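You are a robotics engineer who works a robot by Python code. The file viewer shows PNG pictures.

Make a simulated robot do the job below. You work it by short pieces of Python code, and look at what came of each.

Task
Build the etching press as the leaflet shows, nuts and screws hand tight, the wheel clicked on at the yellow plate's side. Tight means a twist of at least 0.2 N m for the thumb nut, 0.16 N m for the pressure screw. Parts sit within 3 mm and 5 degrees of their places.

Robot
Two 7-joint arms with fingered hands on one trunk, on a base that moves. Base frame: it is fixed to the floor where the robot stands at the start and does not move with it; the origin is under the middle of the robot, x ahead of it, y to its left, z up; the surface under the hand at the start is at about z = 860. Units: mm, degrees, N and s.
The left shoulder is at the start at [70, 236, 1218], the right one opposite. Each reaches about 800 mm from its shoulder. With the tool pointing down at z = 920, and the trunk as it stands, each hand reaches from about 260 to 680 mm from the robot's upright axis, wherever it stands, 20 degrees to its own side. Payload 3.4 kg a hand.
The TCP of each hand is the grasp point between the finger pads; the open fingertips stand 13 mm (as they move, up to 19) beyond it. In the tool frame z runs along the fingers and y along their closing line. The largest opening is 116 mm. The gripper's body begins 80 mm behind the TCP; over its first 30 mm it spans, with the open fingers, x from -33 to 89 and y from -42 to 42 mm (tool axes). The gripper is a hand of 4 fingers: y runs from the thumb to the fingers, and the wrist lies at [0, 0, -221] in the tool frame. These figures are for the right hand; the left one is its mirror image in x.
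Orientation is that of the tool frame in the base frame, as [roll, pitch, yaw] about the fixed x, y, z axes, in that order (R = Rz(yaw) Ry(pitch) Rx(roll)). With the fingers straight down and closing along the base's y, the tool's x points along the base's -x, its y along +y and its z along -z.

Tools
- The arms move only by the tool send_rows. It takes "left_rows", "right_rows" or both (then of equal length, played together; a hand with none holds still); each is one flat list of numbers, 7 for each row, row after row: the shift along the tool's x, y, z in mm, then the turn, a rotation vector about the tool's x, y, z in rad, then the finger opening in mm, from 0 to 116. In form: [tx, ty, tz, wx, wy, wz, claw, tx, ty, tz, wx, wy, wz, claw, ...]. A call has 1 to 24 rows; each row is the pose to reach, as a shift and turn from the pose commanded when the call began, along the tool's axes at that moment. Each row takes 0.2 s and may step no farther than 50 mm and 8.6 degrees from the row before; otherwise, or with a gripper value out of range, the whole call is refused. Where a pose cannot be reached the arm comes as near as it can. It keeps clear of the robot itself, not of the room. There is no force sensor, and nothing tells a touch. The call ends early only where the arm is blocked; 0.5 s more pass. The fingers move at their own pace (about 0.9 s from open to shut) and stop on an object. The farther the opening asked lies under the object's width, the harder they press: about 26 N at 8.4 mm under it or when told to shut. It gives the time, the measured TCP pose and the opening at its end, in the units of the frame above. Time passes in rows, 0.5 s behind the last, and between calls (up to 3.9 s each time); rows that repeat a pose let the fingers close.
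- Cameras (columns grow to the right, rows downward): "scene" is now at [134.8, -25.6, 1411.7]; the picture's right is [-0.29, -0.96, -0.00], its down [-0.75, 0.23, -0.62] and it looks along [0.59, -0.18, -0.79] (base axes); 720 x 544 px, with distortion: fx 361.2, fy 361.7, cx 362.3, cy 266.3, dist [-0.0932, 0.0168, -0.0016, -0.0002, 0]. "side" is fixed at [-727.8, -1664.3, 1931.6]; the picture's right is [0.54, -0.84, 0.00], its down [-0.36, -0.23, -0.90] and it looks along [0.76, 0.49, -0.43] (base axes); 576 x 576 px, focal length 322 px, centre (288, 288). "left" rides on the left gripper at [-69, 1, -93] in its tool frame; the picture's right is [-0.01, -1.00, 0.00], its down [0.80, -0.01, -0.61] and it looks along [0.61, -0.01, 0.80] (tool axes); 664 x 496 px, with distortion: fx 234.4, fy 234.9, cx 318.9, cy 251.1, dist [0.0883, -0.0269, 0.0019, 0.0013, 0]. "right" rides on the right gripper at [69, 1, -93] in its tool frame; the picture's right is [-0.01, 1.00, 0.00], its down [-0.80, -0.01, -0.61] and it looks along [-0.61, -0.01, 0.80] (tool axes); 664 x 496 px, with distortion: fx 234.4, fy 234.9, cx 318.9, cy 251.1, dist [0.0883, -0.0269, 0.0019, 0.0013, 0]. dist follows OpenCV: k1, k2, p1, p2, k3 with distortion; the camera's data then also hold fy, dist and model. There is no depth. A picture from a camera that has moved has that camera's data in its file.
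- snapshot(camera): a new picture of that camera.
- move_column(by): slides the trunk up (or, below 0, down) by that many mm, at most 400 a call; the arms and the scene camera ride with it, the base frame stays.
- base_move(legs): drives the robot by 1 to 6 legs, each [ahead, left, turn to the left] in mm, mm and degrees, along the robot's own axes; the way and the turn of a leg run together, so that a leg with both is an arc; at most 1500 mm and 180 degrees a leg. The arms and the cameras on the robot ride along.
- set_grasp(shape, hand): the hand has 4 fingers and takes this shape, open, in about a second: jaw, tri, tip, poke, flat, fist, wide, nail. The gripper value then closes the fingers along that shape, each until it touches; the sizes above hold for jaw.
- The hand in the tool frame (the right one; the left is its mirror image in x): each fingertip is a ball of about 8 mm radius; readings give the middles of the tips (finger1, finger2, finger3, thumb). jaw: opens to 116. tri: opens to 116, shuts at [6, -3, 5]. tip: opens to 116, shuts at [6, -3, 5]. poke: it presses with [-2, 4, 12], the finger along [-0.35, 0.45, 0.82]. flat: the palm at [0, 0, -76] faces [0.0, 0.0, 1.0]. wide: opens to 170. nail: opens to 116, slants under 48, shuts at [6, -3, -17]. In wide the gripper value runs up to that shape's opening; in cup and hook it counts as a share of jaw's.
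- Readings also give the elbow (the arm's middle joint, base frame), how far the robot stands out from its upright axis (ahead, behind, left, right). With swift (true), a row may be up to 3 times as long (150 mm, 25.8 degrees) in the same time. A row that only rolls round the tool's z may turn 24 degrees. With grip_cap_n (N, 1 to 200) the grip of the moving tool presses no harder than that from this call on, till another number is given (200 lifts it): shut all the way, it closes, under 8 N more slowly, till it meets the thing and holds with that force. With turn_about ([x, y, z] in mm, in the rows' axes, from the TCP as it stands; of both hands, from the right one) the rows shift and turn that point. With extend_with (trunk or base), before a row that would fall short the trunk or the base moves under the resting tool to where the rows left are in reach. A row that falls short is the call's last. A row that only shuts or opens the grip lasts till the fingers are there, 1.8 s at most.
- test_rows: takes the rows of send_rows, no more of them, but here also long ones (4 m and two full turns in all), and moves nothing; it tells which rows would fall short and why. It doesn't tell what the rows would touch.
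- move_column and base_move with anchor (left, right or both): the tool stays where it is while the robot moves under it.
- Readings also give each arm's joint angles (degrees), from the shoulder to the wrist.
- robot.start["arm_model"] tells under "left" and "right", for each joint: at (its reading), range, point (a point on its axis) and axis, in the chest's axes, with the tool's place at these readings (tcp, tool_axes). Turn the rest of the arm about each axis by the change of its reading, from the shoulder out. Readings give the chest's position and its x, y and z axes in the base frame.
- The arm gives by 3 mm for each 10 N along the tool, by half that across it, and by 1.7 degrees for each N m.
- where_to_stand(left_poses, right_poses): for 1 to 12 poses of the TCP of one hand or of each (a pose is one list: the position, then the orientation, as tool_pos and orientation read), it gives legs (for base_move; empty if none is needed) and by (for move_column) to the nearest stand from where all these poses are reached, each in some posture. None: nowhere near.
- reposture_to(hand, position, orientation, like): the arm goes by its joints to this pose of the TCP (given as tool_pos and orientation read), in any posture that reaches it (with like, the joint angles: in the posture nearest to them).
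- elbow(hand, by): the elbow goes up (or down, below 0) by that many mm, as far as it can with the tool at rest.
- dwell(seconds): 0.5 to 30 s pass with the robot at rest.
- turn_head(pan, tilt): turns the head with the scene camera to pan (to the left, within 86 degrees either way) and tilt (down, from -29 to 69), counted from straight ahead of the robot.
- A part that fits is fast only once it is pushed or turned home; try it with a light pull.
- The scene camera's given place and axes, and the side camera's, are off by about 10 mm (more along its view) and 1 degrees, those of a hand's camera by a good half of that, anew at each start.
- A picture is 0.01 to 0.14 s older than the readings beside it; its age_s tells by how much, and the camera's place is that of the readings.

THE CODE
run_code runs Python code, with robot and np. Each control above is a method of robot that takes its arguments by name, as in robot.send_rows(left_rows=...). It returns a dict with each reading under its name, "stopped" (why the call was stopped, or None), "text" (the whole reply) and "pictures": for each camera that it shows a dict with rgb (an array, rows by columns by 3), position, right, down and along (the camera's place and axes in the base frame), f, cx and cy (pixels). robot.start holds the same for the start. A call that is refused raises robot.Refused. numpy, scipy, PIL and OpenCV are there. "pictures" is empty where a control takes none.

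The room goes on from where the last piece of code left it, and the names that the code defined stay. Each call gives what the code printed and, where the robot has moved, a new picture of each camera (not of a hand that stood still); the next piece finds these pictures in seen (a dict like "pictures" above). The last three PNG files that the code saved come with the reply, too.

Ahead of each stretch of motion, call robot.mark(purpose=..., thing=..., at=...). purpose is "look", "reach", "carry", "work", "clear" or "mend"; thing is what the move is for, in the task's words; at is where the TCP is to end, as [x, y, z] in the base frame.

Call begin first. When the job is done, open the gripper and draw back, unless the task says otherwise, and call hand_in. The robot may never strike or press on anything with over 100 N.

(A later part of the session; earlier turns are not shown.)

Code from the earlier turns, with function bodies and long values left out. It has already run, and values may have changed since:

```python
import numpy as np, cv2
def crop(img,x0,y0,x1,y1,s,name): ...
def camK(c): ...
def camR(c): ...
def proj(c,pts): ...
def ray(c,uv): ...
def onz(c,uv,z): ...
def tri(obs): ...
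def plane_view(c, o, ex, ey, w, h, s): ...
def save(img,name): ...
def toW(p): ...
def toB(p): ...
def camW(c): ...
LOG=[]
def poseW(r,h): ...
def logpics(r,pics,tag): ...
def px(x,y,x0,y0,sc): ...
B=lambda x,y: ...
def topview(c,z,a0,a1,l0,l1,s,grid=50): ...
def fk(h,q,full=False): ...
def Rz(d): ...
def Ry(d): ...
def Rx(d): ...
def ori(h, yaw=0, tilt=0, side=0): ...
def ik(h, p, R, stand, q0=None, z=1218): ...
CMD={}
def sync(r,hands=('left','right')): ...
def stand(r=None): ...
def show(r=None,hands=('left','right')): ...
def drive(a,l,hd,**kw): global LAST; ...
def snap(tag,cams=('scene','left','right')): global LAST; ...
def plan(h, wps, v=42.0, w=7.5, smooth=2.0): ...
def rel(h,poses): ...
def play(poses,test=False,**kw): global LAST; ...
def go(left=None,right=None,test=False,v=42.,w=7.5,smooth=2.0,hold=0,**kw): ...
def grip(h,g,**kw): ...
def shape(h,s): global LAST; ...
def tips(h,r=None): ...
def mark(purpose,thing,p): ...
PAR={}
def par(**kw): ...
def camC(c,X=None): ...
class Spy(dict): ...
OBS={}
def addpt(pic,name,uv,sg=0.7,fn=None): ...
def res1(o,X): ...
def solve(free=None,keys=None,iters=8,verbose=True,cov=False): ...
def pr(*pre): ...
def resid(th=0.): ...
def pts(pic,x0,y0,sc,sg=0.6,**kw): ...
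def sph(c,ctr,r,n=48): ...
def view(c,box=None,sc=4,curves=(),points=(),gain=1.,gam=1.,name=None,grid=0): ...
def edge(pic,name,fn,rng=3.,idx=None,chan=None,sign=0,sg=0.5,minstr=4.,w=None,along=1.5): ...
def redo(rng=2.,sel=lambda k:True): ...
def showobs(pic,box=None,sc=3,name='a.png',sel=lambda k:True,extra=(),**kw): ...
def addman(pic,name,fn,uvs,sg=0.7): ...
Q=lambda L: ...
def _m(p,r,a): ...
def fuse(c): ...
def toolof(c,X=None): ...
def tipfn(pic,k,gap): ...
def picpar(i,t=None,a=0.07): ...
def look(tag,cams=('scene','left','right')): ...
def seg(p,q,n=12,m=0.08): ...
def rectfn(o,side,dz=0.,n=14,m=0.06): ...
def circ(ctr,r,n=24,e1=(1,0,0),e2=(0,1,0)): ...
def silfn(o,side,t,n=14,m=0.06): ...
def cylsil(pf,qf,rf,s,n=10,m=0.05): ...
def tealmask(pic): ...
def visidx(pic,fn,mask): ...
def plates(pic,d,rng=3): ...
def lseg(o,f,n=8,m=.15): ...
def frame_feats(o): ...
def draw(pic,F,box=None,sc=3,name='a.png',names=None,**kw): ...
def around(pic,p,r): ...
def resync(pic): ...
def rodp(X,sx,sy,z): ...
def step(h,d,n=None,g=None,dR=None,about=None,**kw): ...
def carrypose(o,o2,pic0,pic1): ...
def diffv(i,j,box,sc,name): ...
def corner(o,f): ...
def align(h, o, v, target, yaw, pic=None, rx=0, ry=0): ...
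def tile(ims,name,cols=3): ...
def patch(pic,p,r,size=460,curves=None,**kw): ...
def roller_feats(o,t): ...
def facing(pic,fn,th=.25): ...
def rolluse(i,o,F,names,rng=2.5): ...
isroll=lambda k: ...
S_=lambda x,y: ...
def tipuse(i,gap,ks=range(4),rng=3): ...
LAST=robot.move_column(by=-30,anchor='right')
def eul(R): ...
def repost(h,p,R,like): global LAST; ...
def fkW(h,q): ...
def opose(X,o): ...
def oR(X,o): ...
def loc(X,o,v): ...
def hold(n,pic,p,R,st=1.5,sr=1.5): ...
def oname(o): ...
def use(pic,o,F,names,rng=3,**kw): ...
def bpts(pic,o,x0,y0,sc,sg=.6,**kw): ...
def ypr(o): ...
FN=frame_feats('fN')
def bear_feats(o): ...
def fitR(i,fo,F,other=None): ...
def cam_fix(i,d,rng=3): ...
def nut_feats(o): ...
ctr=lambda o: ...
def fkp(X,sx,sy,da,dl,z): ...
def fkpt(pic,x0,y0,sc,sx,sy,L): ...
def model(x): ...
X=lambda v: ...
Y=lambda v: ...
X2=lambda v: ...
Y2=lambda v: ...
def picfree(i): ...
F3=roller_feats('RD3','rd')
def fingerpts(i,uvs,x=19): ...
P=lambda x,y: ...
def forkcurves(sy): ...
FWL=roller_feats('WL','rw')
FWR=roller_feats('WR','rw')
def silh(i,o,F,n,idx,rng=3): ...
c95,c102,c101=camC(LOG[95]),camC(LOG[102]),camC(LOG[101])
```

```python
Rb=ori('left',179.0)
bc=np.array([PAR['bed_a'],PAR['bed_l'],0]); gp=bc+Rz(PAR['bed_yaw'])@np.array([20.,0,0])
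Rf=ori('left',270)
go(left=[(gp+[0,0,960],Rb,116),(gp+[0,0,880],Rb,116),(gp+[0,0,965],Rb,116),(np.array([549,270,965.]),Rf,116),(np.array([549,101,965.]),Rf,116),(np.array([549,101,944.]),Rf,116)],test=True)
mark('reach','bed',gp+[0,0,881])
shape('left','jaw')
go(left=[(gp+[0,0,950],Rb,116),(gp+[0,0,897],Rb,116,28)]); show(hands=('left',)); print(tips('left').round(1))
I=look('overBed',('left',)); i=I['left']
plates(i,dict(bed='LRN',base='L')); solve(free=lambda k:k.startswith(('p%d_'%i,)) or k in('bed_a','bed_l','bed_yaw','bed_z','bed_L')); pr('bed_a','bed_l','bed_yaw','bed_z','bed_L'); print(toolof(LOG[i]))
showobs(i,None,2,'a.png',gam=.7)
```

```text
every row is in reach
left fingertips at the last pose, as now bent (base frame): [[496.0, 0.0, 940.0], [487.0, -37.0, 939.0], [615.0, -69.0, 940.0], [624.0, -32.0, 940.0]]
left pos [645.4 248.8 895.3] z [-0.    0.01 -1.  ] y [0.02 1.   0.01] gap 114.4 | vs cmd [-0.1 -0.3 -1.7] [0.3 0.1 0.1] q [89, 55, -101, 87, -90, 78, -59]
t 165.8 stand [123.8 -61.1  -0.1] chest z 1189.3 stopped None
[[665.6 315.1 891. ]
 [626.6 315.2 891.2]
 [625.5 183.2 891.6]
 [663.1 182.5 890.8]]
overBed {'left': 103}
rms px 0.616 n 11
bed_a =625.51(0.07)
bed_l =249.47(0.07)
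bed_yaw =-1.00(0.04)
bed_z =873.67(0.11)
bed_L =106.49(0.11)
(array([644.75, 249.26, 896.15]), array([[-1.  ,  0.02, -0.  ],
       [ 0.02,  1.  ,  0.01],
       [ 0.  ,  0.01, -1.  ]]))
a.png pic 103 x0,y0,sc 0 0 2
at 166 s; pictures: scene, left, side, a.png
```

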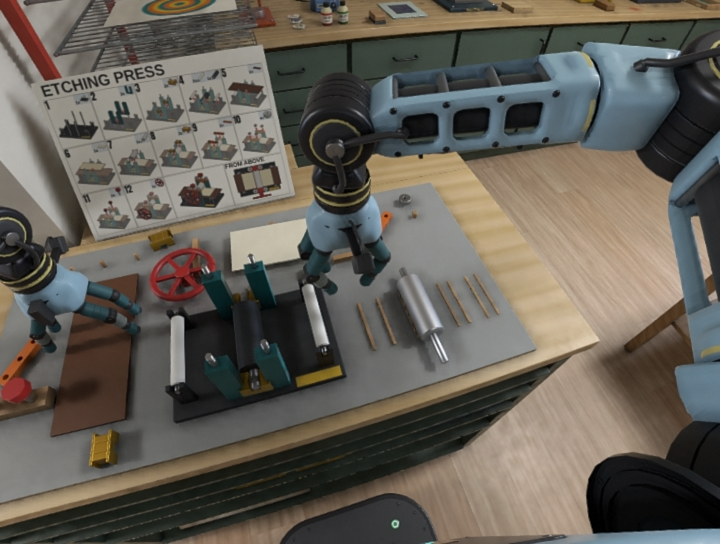

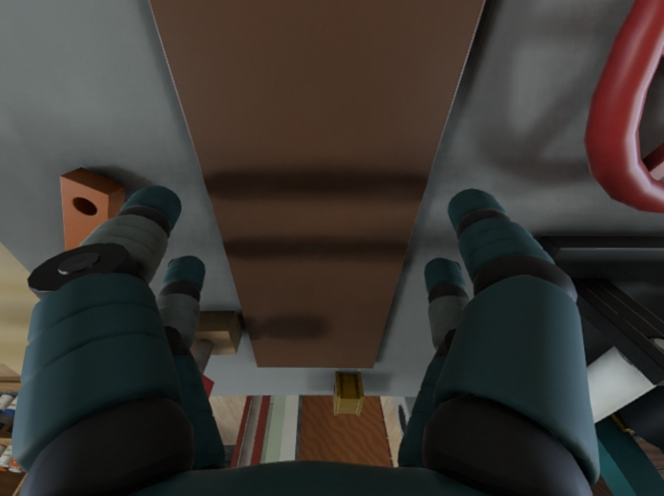

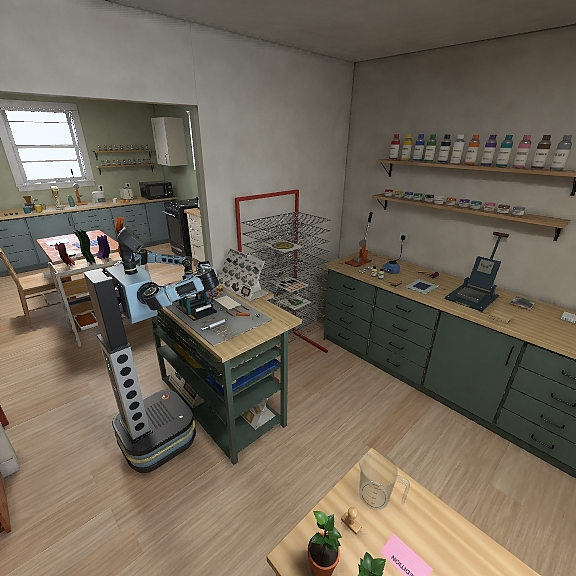

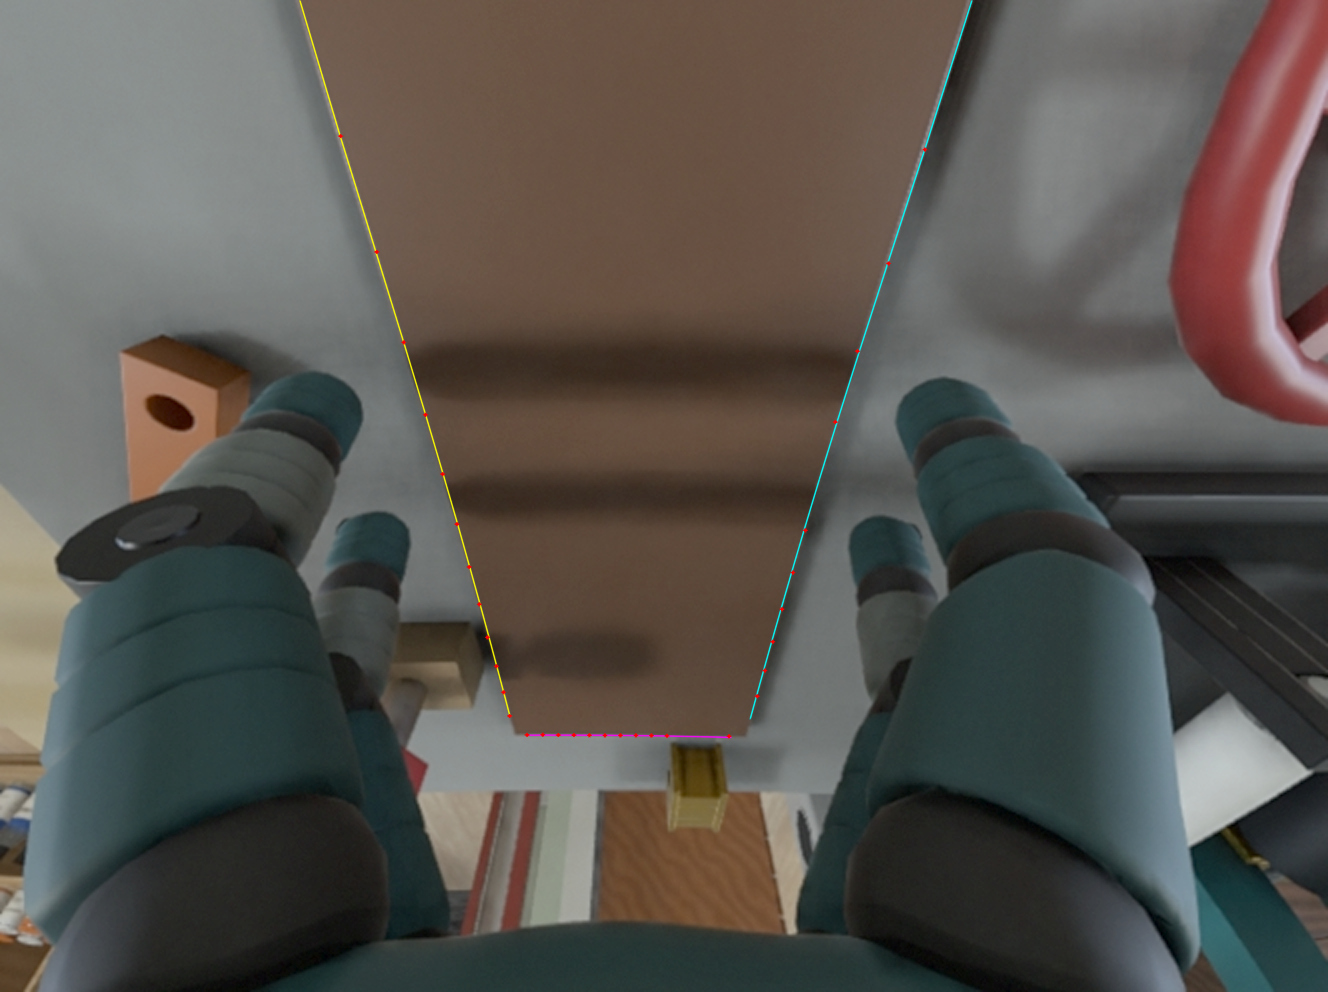

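```python
Rb=Rx(-0.3)@ori('left',178.95)
p=CMD['left'][0]+[0.5,-0.1,0]
go(left=[(np.array([p[0],p[1],885.]),Rb,111,10),(np.array([p[0],p[1],879.]),Rb,111,5)]); show(hands=('left',)); print(tips('left').round(1))
I=look('atBed',('left',)); i=I['left']; print(toolof(LOG[i])[0])
view(i,(100,150,560,320),3,gam=.7,name='a.png')
```

```text
left pos [645.  250.2 881.5] z [-0. -0. -1.] y [ 0.01  1.   -0.  ] gap 111.5 | vs cmd [-0.9  1.1  2.5] [0.1  0.2  0.25] q [87, 54, -102, 86, -90, 76, -59]
t 166.9 stand [123.8 -61.1  -0.1] chest z 1189.4 stopped None
[[664.7 312.7 875.8]
 [626.9 313.9 876.6]
 [624.7 186.1 876.8]
 [663.7 186.5 876.5]]
atBed {'left': 104}
[644.98 249.04 881.7 ]
a.png pic 104 x0,y0,sc 100 150 3
at 167 s; pictures: scene, left, side, a.png
```

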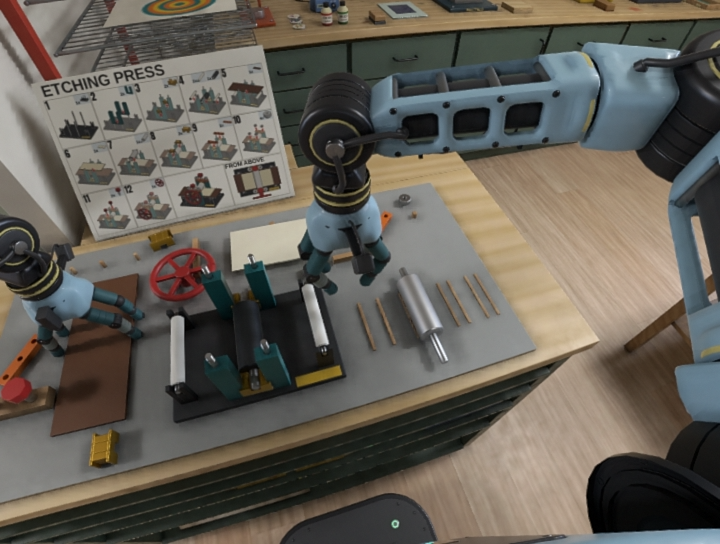

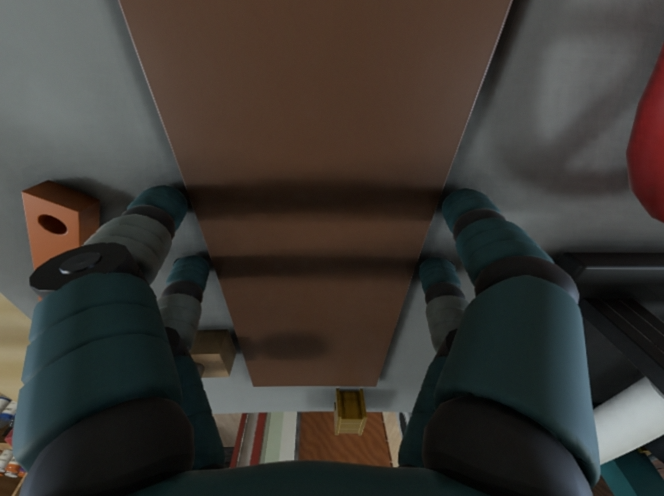

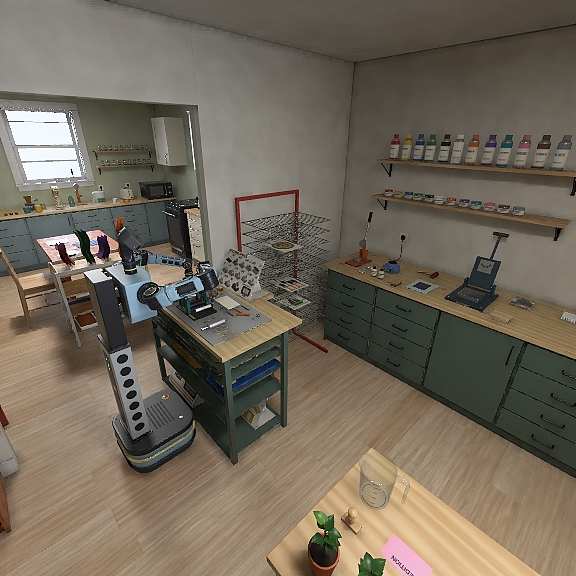

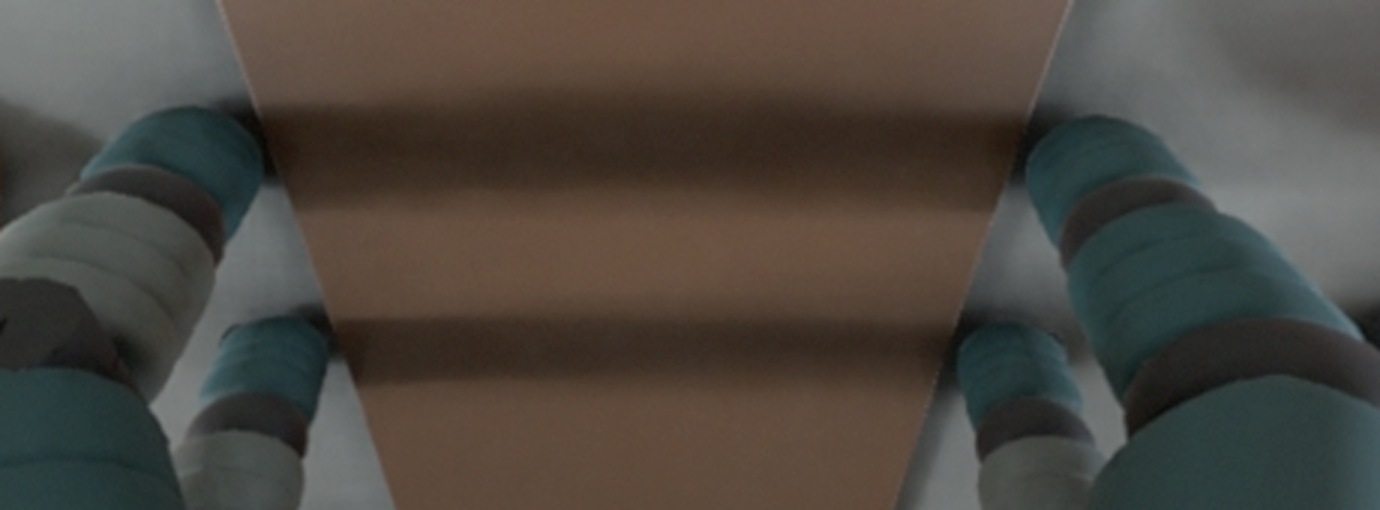

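```python
p=CMD['left'][0]+[0,0,-1.5]
play({'left':[(p,Rb,111),(p,Rb,90)]}); show(hands=('left',)); print(tips('left').round(1))
I=look('gripBed',('left',)); i0=I['left']
mark('carry','bed',[549.2,101,945])
step('left',[0,0,17],v=5); show(hands=('left',)); print(tips('left').round(1))
I=look('liftBed',('left','scene')); i=I['left']
tile([view(j,(100,150,560,400),3,gam=.7) for j in (i0,i)],'a.png',1)
```

```text
left pos [644.4 249.6 881.7] z [-0.   -0.01 -1.  ] y [ 0.02  1.   -0.01] gap 104.9 | vs cmd [-1.6  0.5  4.2] [-0.1   0.21  0.15] q [87, 55, -101, 86, -90, 76, -59]
t 167.9 stand [123.8 -61.1  -0.1] chest z 1189.8 stopped None
[[664.9 308.6 875.4]
 [626.3 309.4 875.6]
 [625.2 191.7 876.3]
 [661.8 192.5 876.8]]
gripBed {'left': 105}
left pos [645.3 249.5 894.8] z [ 0. -0. -1.] y [ 0.02  1.   -0.  ] gap 89.1 | vs cmd [-0.7  0.5  0.3] [ 0.2  -0.1   0.15] q [89, 55, -101, 87, -90, 78, -59]
t 169.7 stand [123.8 -61.1  -0.1] chest z 1190.1 stopped None
[[665.  302.1 889.9]
 [627.6 304.1 889.3]
 [624.7 197.2 889.8]
 [663.1 195.9 890.9]]
liftBed {'left': 106, 'scene': 107}
at 170 s; pictures: scene, left, side, a.png
```

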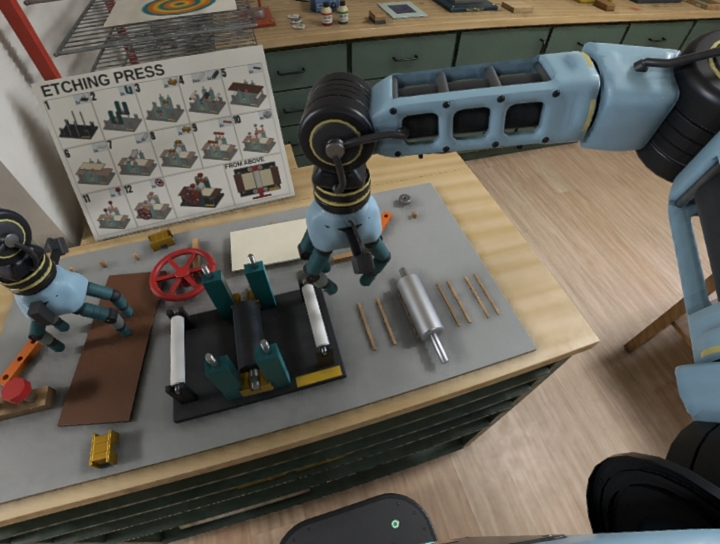

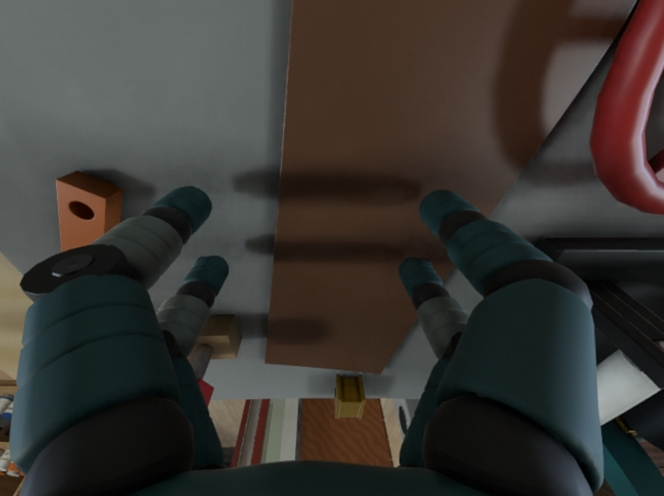

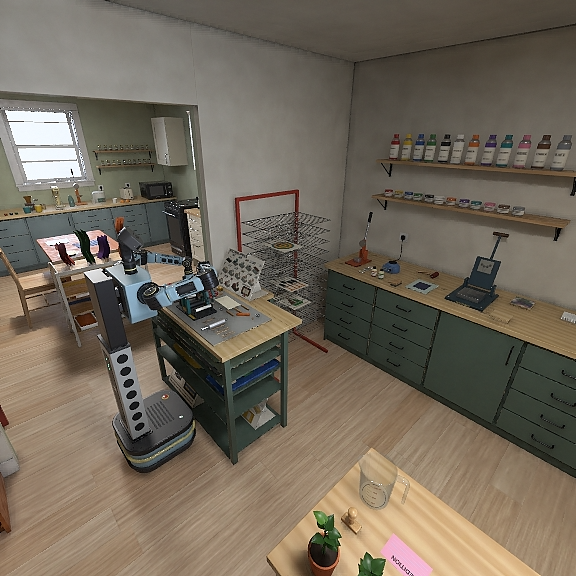

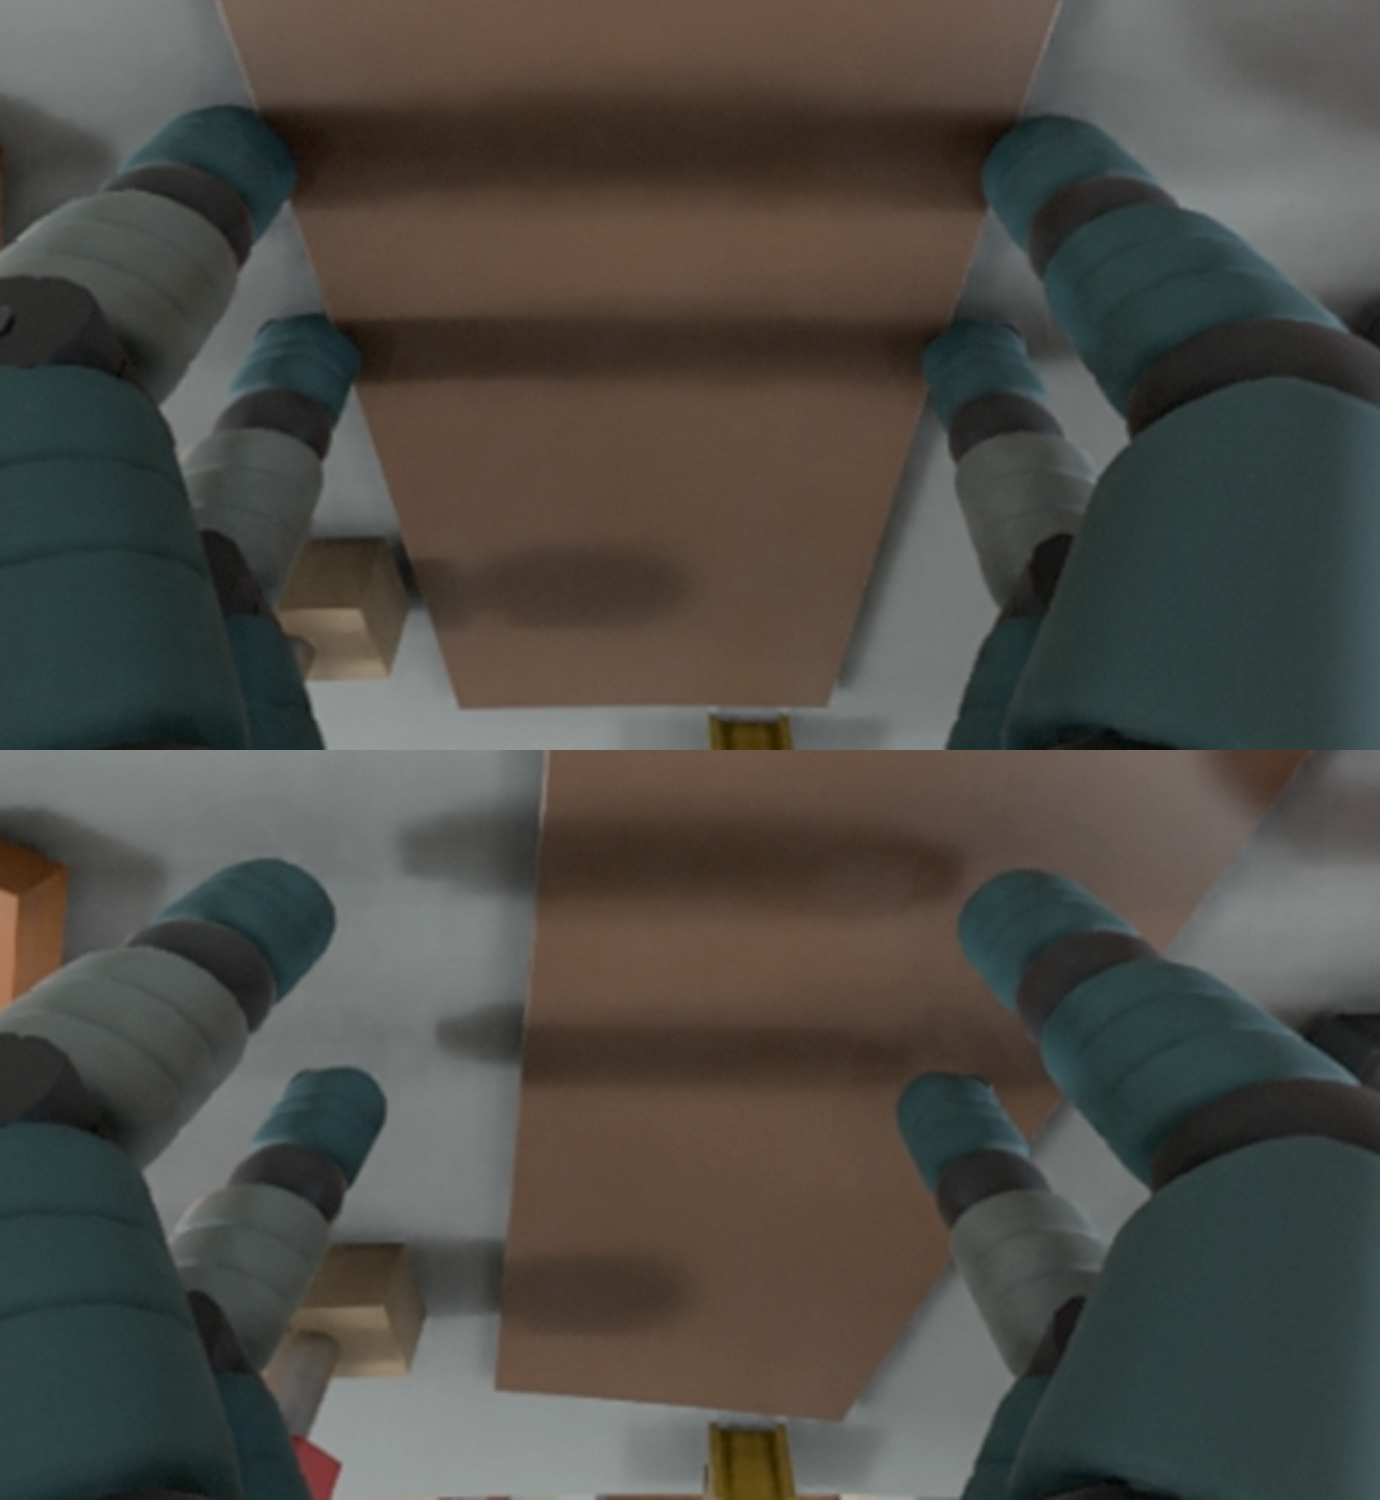

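```python
diffv(101,107,(0,200,360,500),3,'a.png')
c=camC(LOG[106]); 
cor=[onz(c,np.array(uv),874.3)[0] for uv in [px(497,1390-750,100,150,3),px(845,1420-750,100,150,3),px(548,0,100,150,3),px(1310,0,100,150,3)]]
print(np.round(cor,1))
view(107,(60,380,330,520),5,name='b.png')
view(86,(0,0,664,120),2,gam=.7,name='c.png')
print([k for k in OBS if k[0] in (104,105,106)])
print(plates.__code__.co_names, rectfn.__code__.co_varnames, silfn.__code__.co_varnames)
```

```text
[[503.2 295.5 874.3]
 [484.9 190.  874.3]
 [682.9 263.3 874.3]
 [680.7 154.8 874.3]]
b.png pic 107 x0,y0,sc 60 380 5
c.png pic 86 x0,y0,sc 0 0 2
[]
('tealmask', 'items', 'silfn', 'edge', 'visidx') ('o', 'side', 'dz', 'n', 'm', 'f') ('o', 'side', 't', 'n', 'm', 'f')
at 170 s; pictures: a.png, b.png, c.png
```

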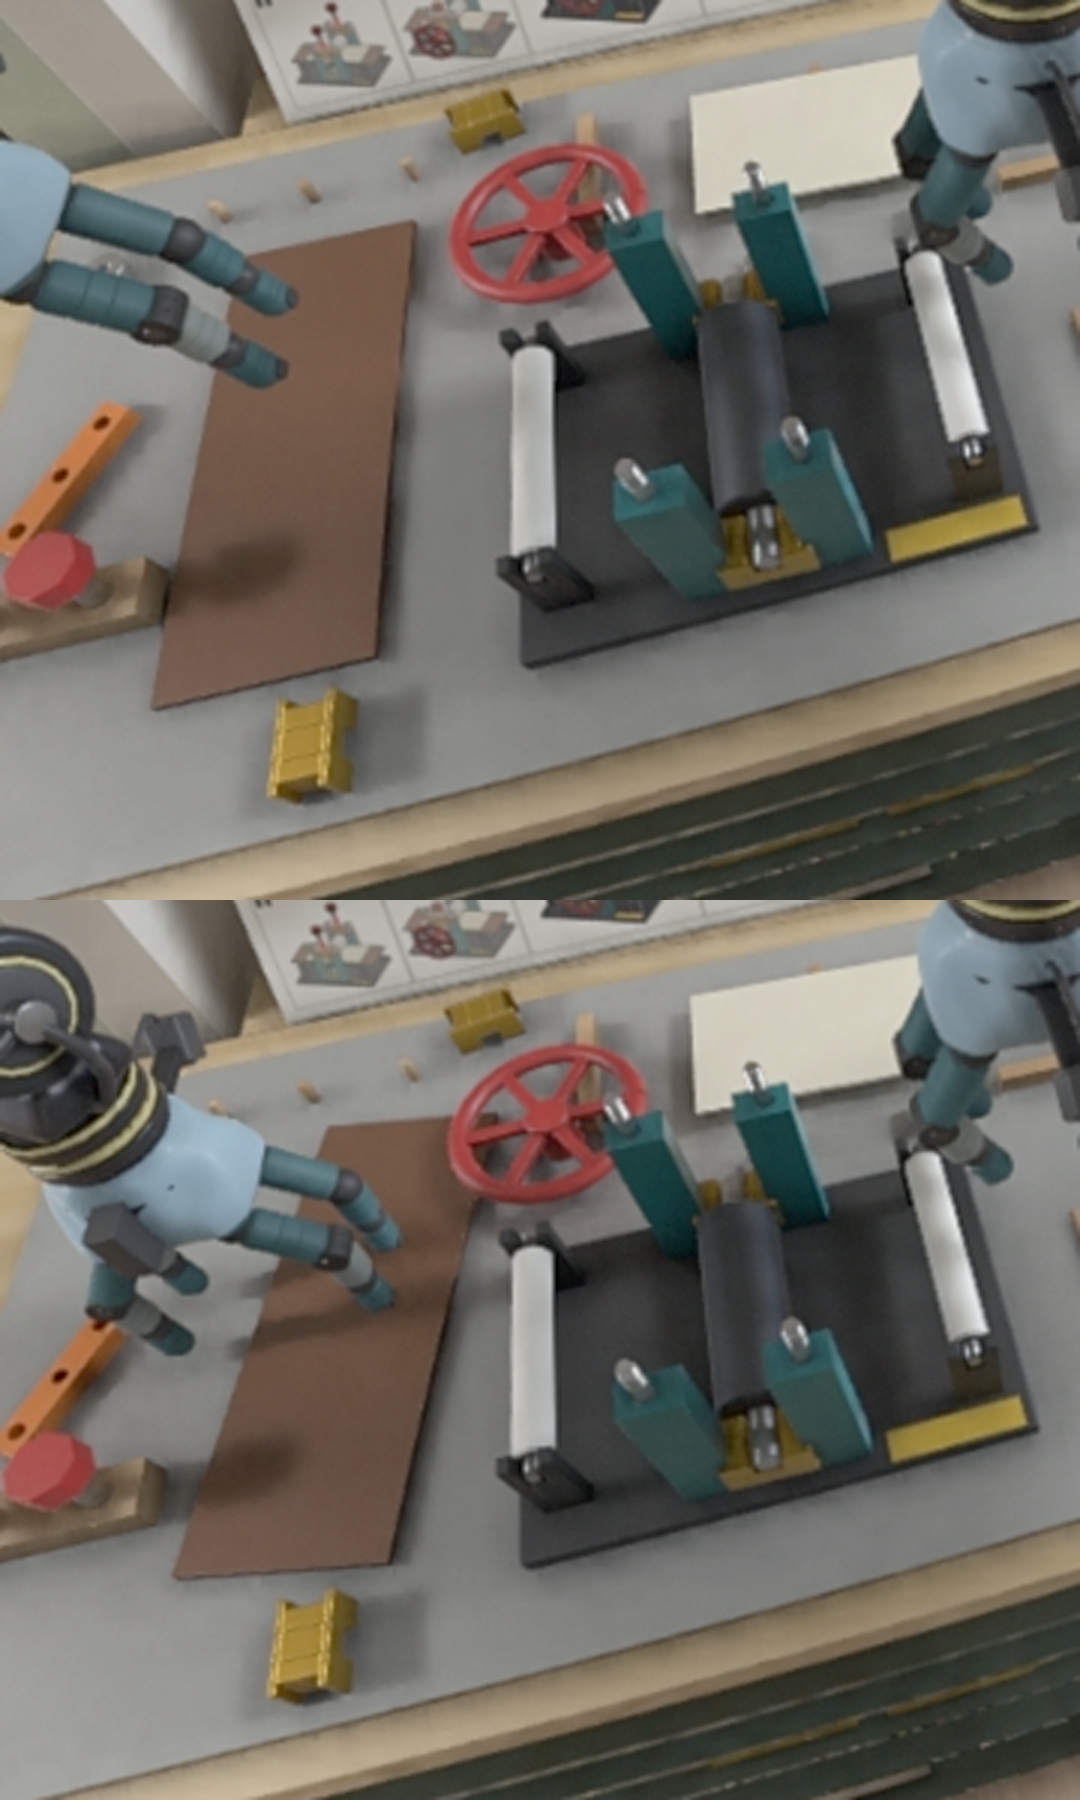

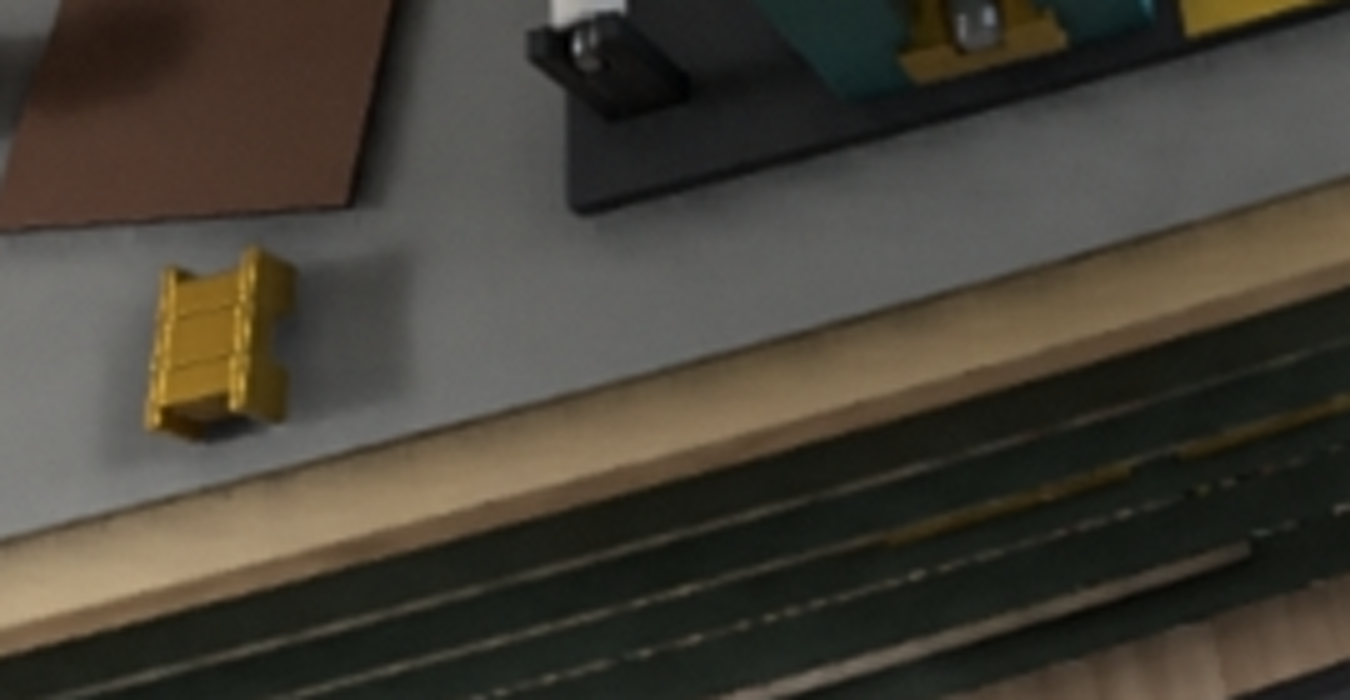

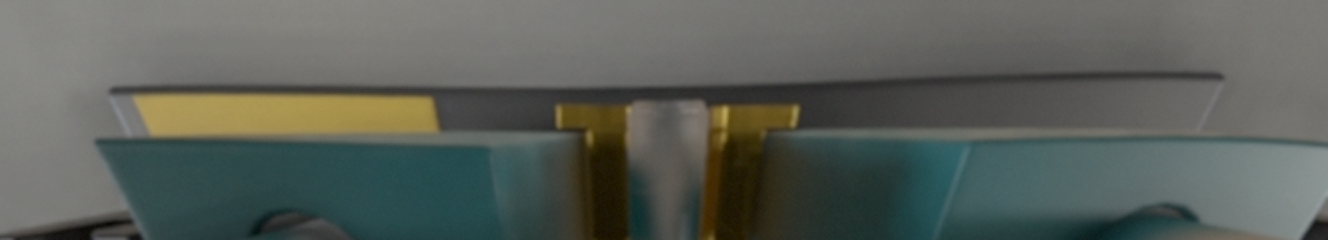

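```python
c=camC(LOG[107])
for z in (867.5,): print([onz(c,px(x,y,60,380,5),z)[0].round(1) for x,y in [(0,628),(700,440),(1340,262),(0,542),(700,358),(1340,178)]])
r=robot.snapshot(camera='side'); s=r['pictures']['side']
save(cv2.resize(s['rgb'][130:480,20:370],None,fx=3.5,fy=3.5,interpolation=cv2.INTER_CUBIC),'a.png')
print({k:LAST[k] for k in LAST if 'elbow' in k or 'stand' in k or 'out' in k})
print(LAST['text'][:1500])
print([(i,LOG[i]['tag'],stand(LOG[i]['rd']).round(0).tolist()) for i in range(len(LOG)) if LOG[i]['name']=='scene'][:12])
```

```text
[array([398.7, 281.2, 867.5]), array([399.1,  97.7, 867.5]), array([397. , -77.4, 867.5]), array([420.1, 284.2, 867.5]), array([420.1,  96.3, 867.5]), array([419.2, -83.1, 867.5])]
{'left_elbow': [457.6, 280.8, 1178.2], 'right_elbow': [311.4, -514.7, 1267.7], "left joints allow a turn about the tool's z of": [110.0, -230.0], 'stands out': [615.0, 263.0, 513.0, 428.0]}
time_s: 169.7
left_tool_pos: [686.5, 86.0, 894.8]
left_orientation: [-179.9, 0.1, 165.1]
left_finger_gap: 89.1
left_shape: jaw
left_fingertips: [[-18.9, 52.9, 4.8], [18.6, 54.3, 5.4], [19.8, -52.6, 5.1], [-18.6, -53.3, 4.0]]
left_joint angles: [88.7, 55.3, -100.8, 87.0, -90.0, 77.9, -59.1]
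left_elbow: [457.6, 280.8, 1178.2]
right_tool_pos: [507.6, -281.5, 999.8]
right_orientation: [179.8, 0.3, 165.8]
right_finger_gap: 30.7
right_shape: jaw
right_fingertips: [[18.6, 23.0, 3.8], [-18.6, 24.1, 3.6], [-19.2, -22.9, 3.3], [19.0, -22.6, 4.9]]
right_joint angles: [110.5, 33.1, -107.1, 106.9, -75.4, 79.6, 160.1]
right_elbow: [311.4, -514.7, 1267.7]
left joints allow a turn about the tool's z of: [110.0, -230.0]
trunk travel left (down, up): [-696.0, 244.0]
robot x, y, heading: [105.3, -89.2, -14.1]
stands out: [615.0, 263.0, 513.0, 428.0]
chest position: [109.6, -90.6, 1190.1]
chest axes: [[0.9699, -0.2433, -0.0031], [0.2433, 0.9699, -0.0007], [0.0032, -0.0001, 1.0]]
head pan, tilt: [-16.7, 51.6]
[(0, 'start', [-5.0, -2.0, 14.0]), (4, 'stand1', [120.0, 35.0, 0.0]), (8, 'overframe', [120.0, 35.0, 0.0]), (14, 'hoverA', [120.0, 35.0, 0.0]), (17, 'hoverA2', [120.0, 35.0, 0.0]), (21, 'insA1', [120.0, 35.0, 0.0]), (23, 'insA2', [120.0, 35.0, 0.0]), (26, 'atframeB', [120.0, 35.0, 0.0]), (27, 'hoverB', [120.0, 35.0, 0.0]), (30, 'hoverB2', [120.0, 35.0, 0.0]), (40, 'framesdone', [120.0, 35.0, 0.0]), (44, 'overB1', [120.0, 35.0, 0.0])]
at 170 s; pictures: a.png
```

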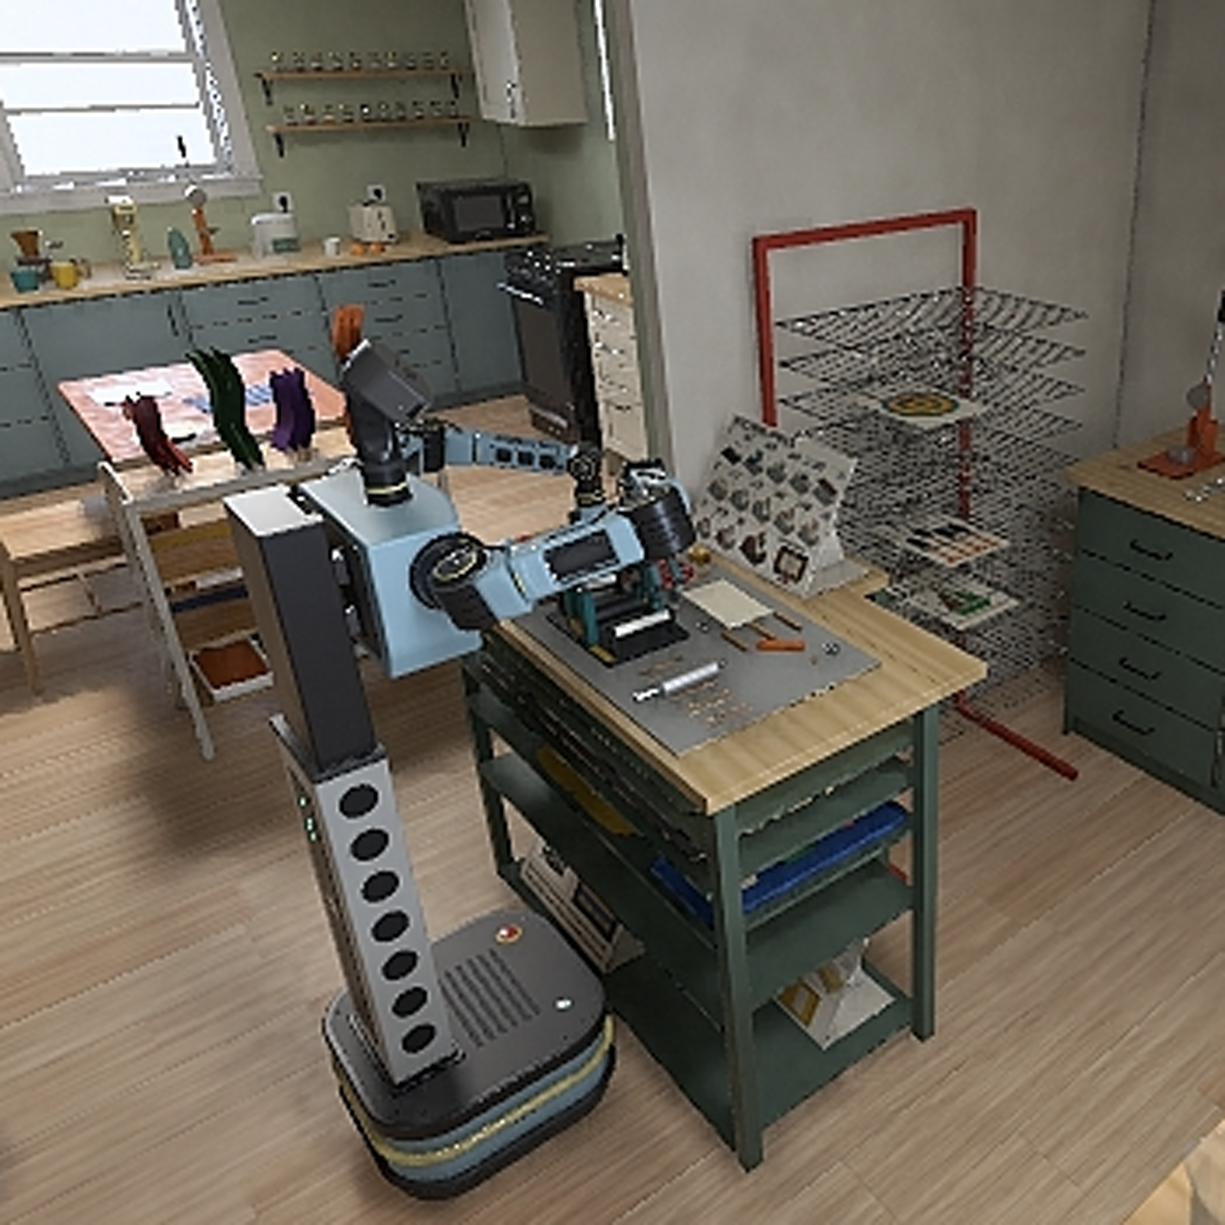

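```python
print(toW(np.array(s['position'])) if True else '', [ (lambda d:toW(np.array(s['position'])+d*(-s['position'][2]/d[2])).round(0))(np.array(s['along'])+np.array(s['right'])*(u-288)/322+np.array(s['down'])*(v-288)/322) for u,v in [(80,346),(163,384),(233,464)]])
pr('U2'); pr('be'); 
FU2=bear_feats('U2')
u=np.array([PAR['U2_a'],PAR['U2_l'],0]); Ru=ori('left',178.2)
go(left=[(np.array([620,245,925.]),Ru,70),(u+[25,0,930],Ru,34),(u+[0,0,912],Ru,34,25),(u+[0,0,889],Ru,34)],test=True)
mark('reach','upper bearing',u+[0,0,890])
go(left=[(np.array([620,245,925.]),Ru,70),(u+[25,0,930],Ru,34),(u+[0,0,912],Ru,34,25)]); show(hands=('left',))
I=look('overU2',('left',)); i=I['left']
draw(i,FU2,(250,140,400,290),6,'a.png',gam=.7)
```

```text
[ -303.55 -1790.93  1931.6 ] [array([   7., 1601.,    0.]), array([380., 495.,   0.]), array([ 392., -533.,    0.])]
U2 a=452.77(0.49) l=218.77(0.57) z=892.21(0.30) yaw=-91.72(0.87)
be dFL_a=761.05(3.00) dFL_l=299.28(3.02) dFL_z=875.03(5.62) dFR_a=759.62(3.07) dFR_l=193.86(2.70) dFR_z=872.90(5.38) dNL_a=493.10(2.07) dNL_l=302.96(2.33) dNL_z=874.28(3.62) dNR_a=491.32(2.17) dNR_l=197.34(2.12) dNR_z=875.00(3.54) d_a=625.51(0.07) d_l=249.47(0.07) d_z=873.67(0.11) d_yaw=-1.00(0.04) d_A=271.50(0.30) d_L=106.49(0.11) d_t=1.22(0.44) T=24.88(0.13) t=19.52(0.10) W=41.79(0.17) w=31.79(0.15) H=21.52(0.12) n=13.45(0.18) D=9.43(0.71)
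every row is in reach
left fingertips at the last pose, as now bent (base frame): [[524.0, 149.0, 884.0], [487.0, 160.0, 884.0], [458.0, 57.0, 884.0], [494.0, 47.0, 885.0]]
left pos [452.2 219.6 912.9] z [-0. -0. -1.] y [ 0.03  1.   -0.  ] gap 33.9 | vs cmd [-0.6  0.9  0.9] [-0.19  0.21 -0.1 ] q [91, 84, -104, 137, -99, 82, -38]
t 171.9 stand [123.8 -61.1  -0.1] chest z 1189.4 stopped None
overU2 {'left': 108}
a.png pic 108 x0,y0,sc 250 140 6
at 172 s; pictures: scene, left, side, a.png
```

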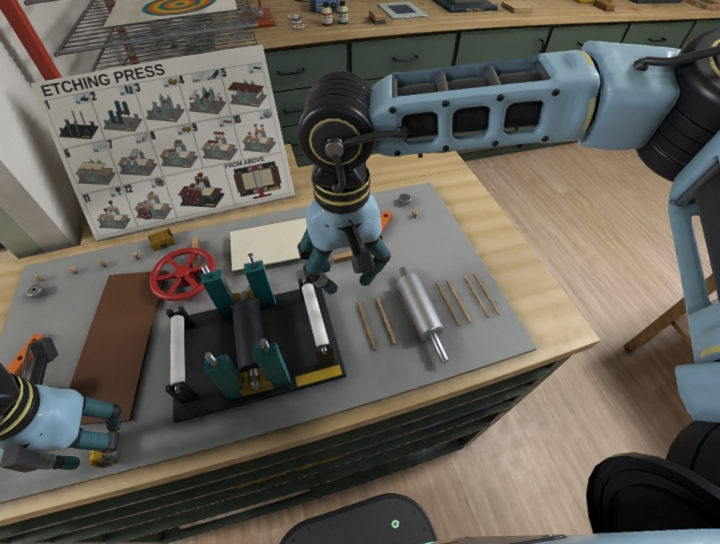

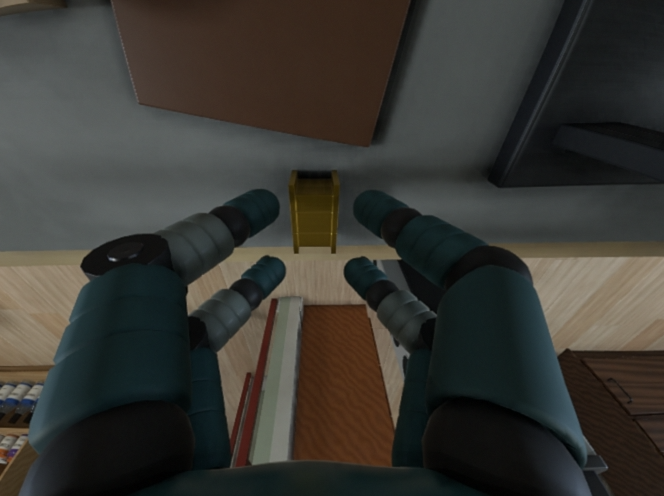

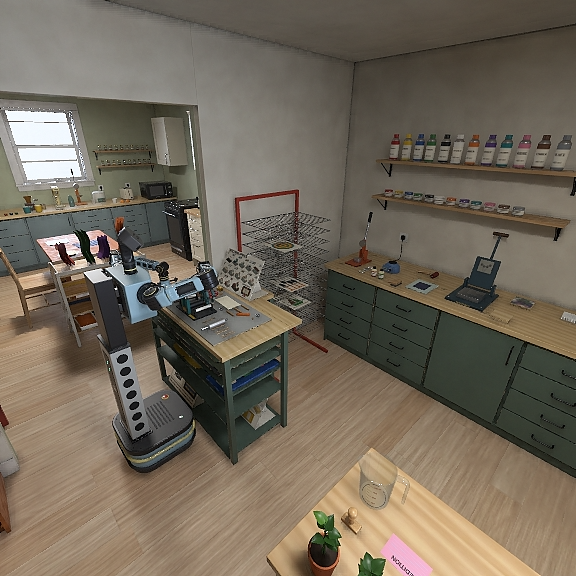

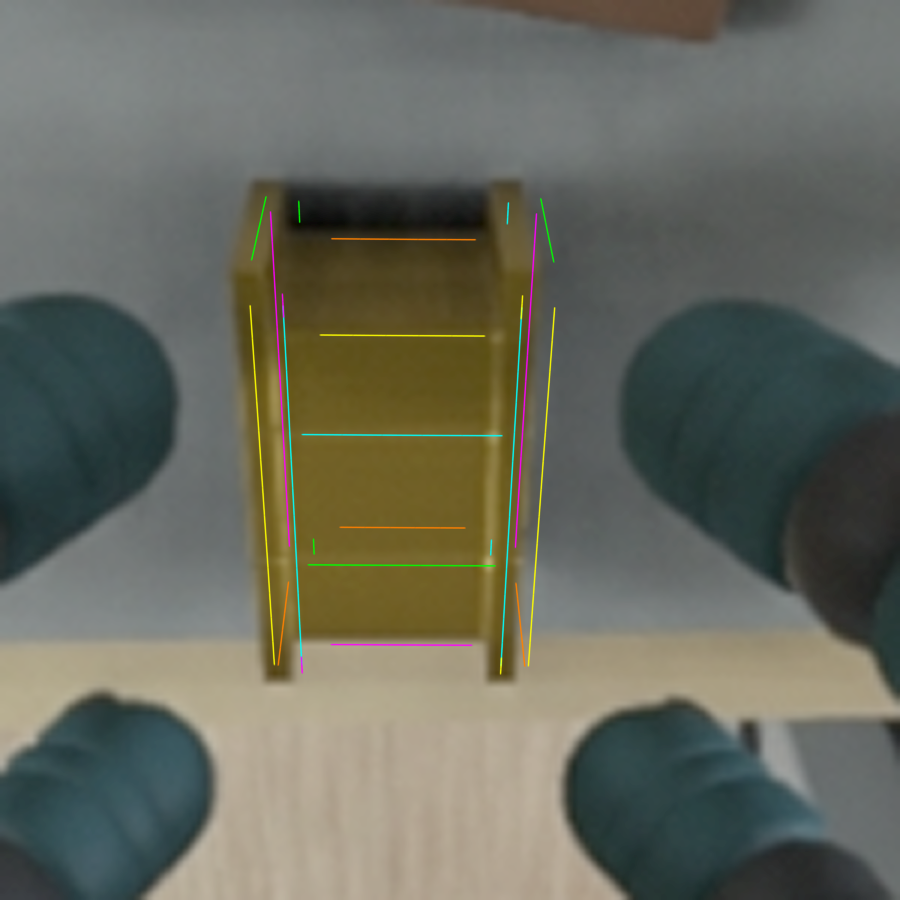

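```python
i=108
plates(i,dict(base='LN',mat='N'))
use(i,'U2',FU2,'topp topm endP endM',3.5)
par(bd2_a=(627.4,3),bd2_l=(219,3),bd2_yaw=(-10.1,2))
def bedf(o,z=lambda X:X['bed_z']):
    def P(X,x,y): return np.array([X[o+'_a'],X[o+'_l'],X.get(o+'_z',X['bed_z'])])+Rz(X[o+'_yaw'])@np.array([x*X['bed_A']/2,y*X['bed_L']/2,0])
    mk=lambda a,b,n:(lambda X,c:np.array([P(X,*(np.array(a)+(np.array(b)-np.array(a))*t)) for t in np.linspace(.04,.96,n)]))
    return dict(L=mk((-1,1),(1,1),24),R=mk((-1,-1),(1,-1),24),N=mk((-1,1),(-1,-1),10),F=mk((1,1),(1,-1),10))
B2=bedf('bd2')
def useb(i,o,F,names,rng=3):
    mk=tealmask(i)
    for n in names: edge(i,o+'.'+n,F[n],rng,idx=visidx(i,F[n],mk),minstr=3)
for it in range(2):
    useb(108,'bd2',B2,'LRN'); useb(106,'bd2',B2,'LRN'); 
    solve(free=lambda k:k.startswith(('p108_','p106_','U2_','bd2_')),verbose=it==1)
    use(i,'U2',FU2,'topp topm endP endM',2)
pr('U2');pr('bd2');print(toolof(LOG[i]))
showobs(i,(100,0,664,290),2.5,'a.png',gam=.7); draw(i,FU2,(250,140,400,290),6,'b.png',gam=.7)
```

```text
rms px 0.498 n 19
U2 a=452.97(0.25) l=219.64(0.21) z=891.71(0.24) yaw=-91.41(0.49)
bd2 a=628.15(0.21) l=219.00(0.26) yaw=-10.48(0.10)
(array([451.75, 219.29, 912.25]), array([[-1.  ,  0.03, -0.  ],
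       [ 0.03,  1.  , -0.  ],
       [ 0.  , -0.  , -1.  ]]))
a.png pic 108 x0,y0,sc 100 0 2.5
b.png pic 108 x0,y0,sc 250 140 6
at 172 s; pictures: a.png, b.png
```

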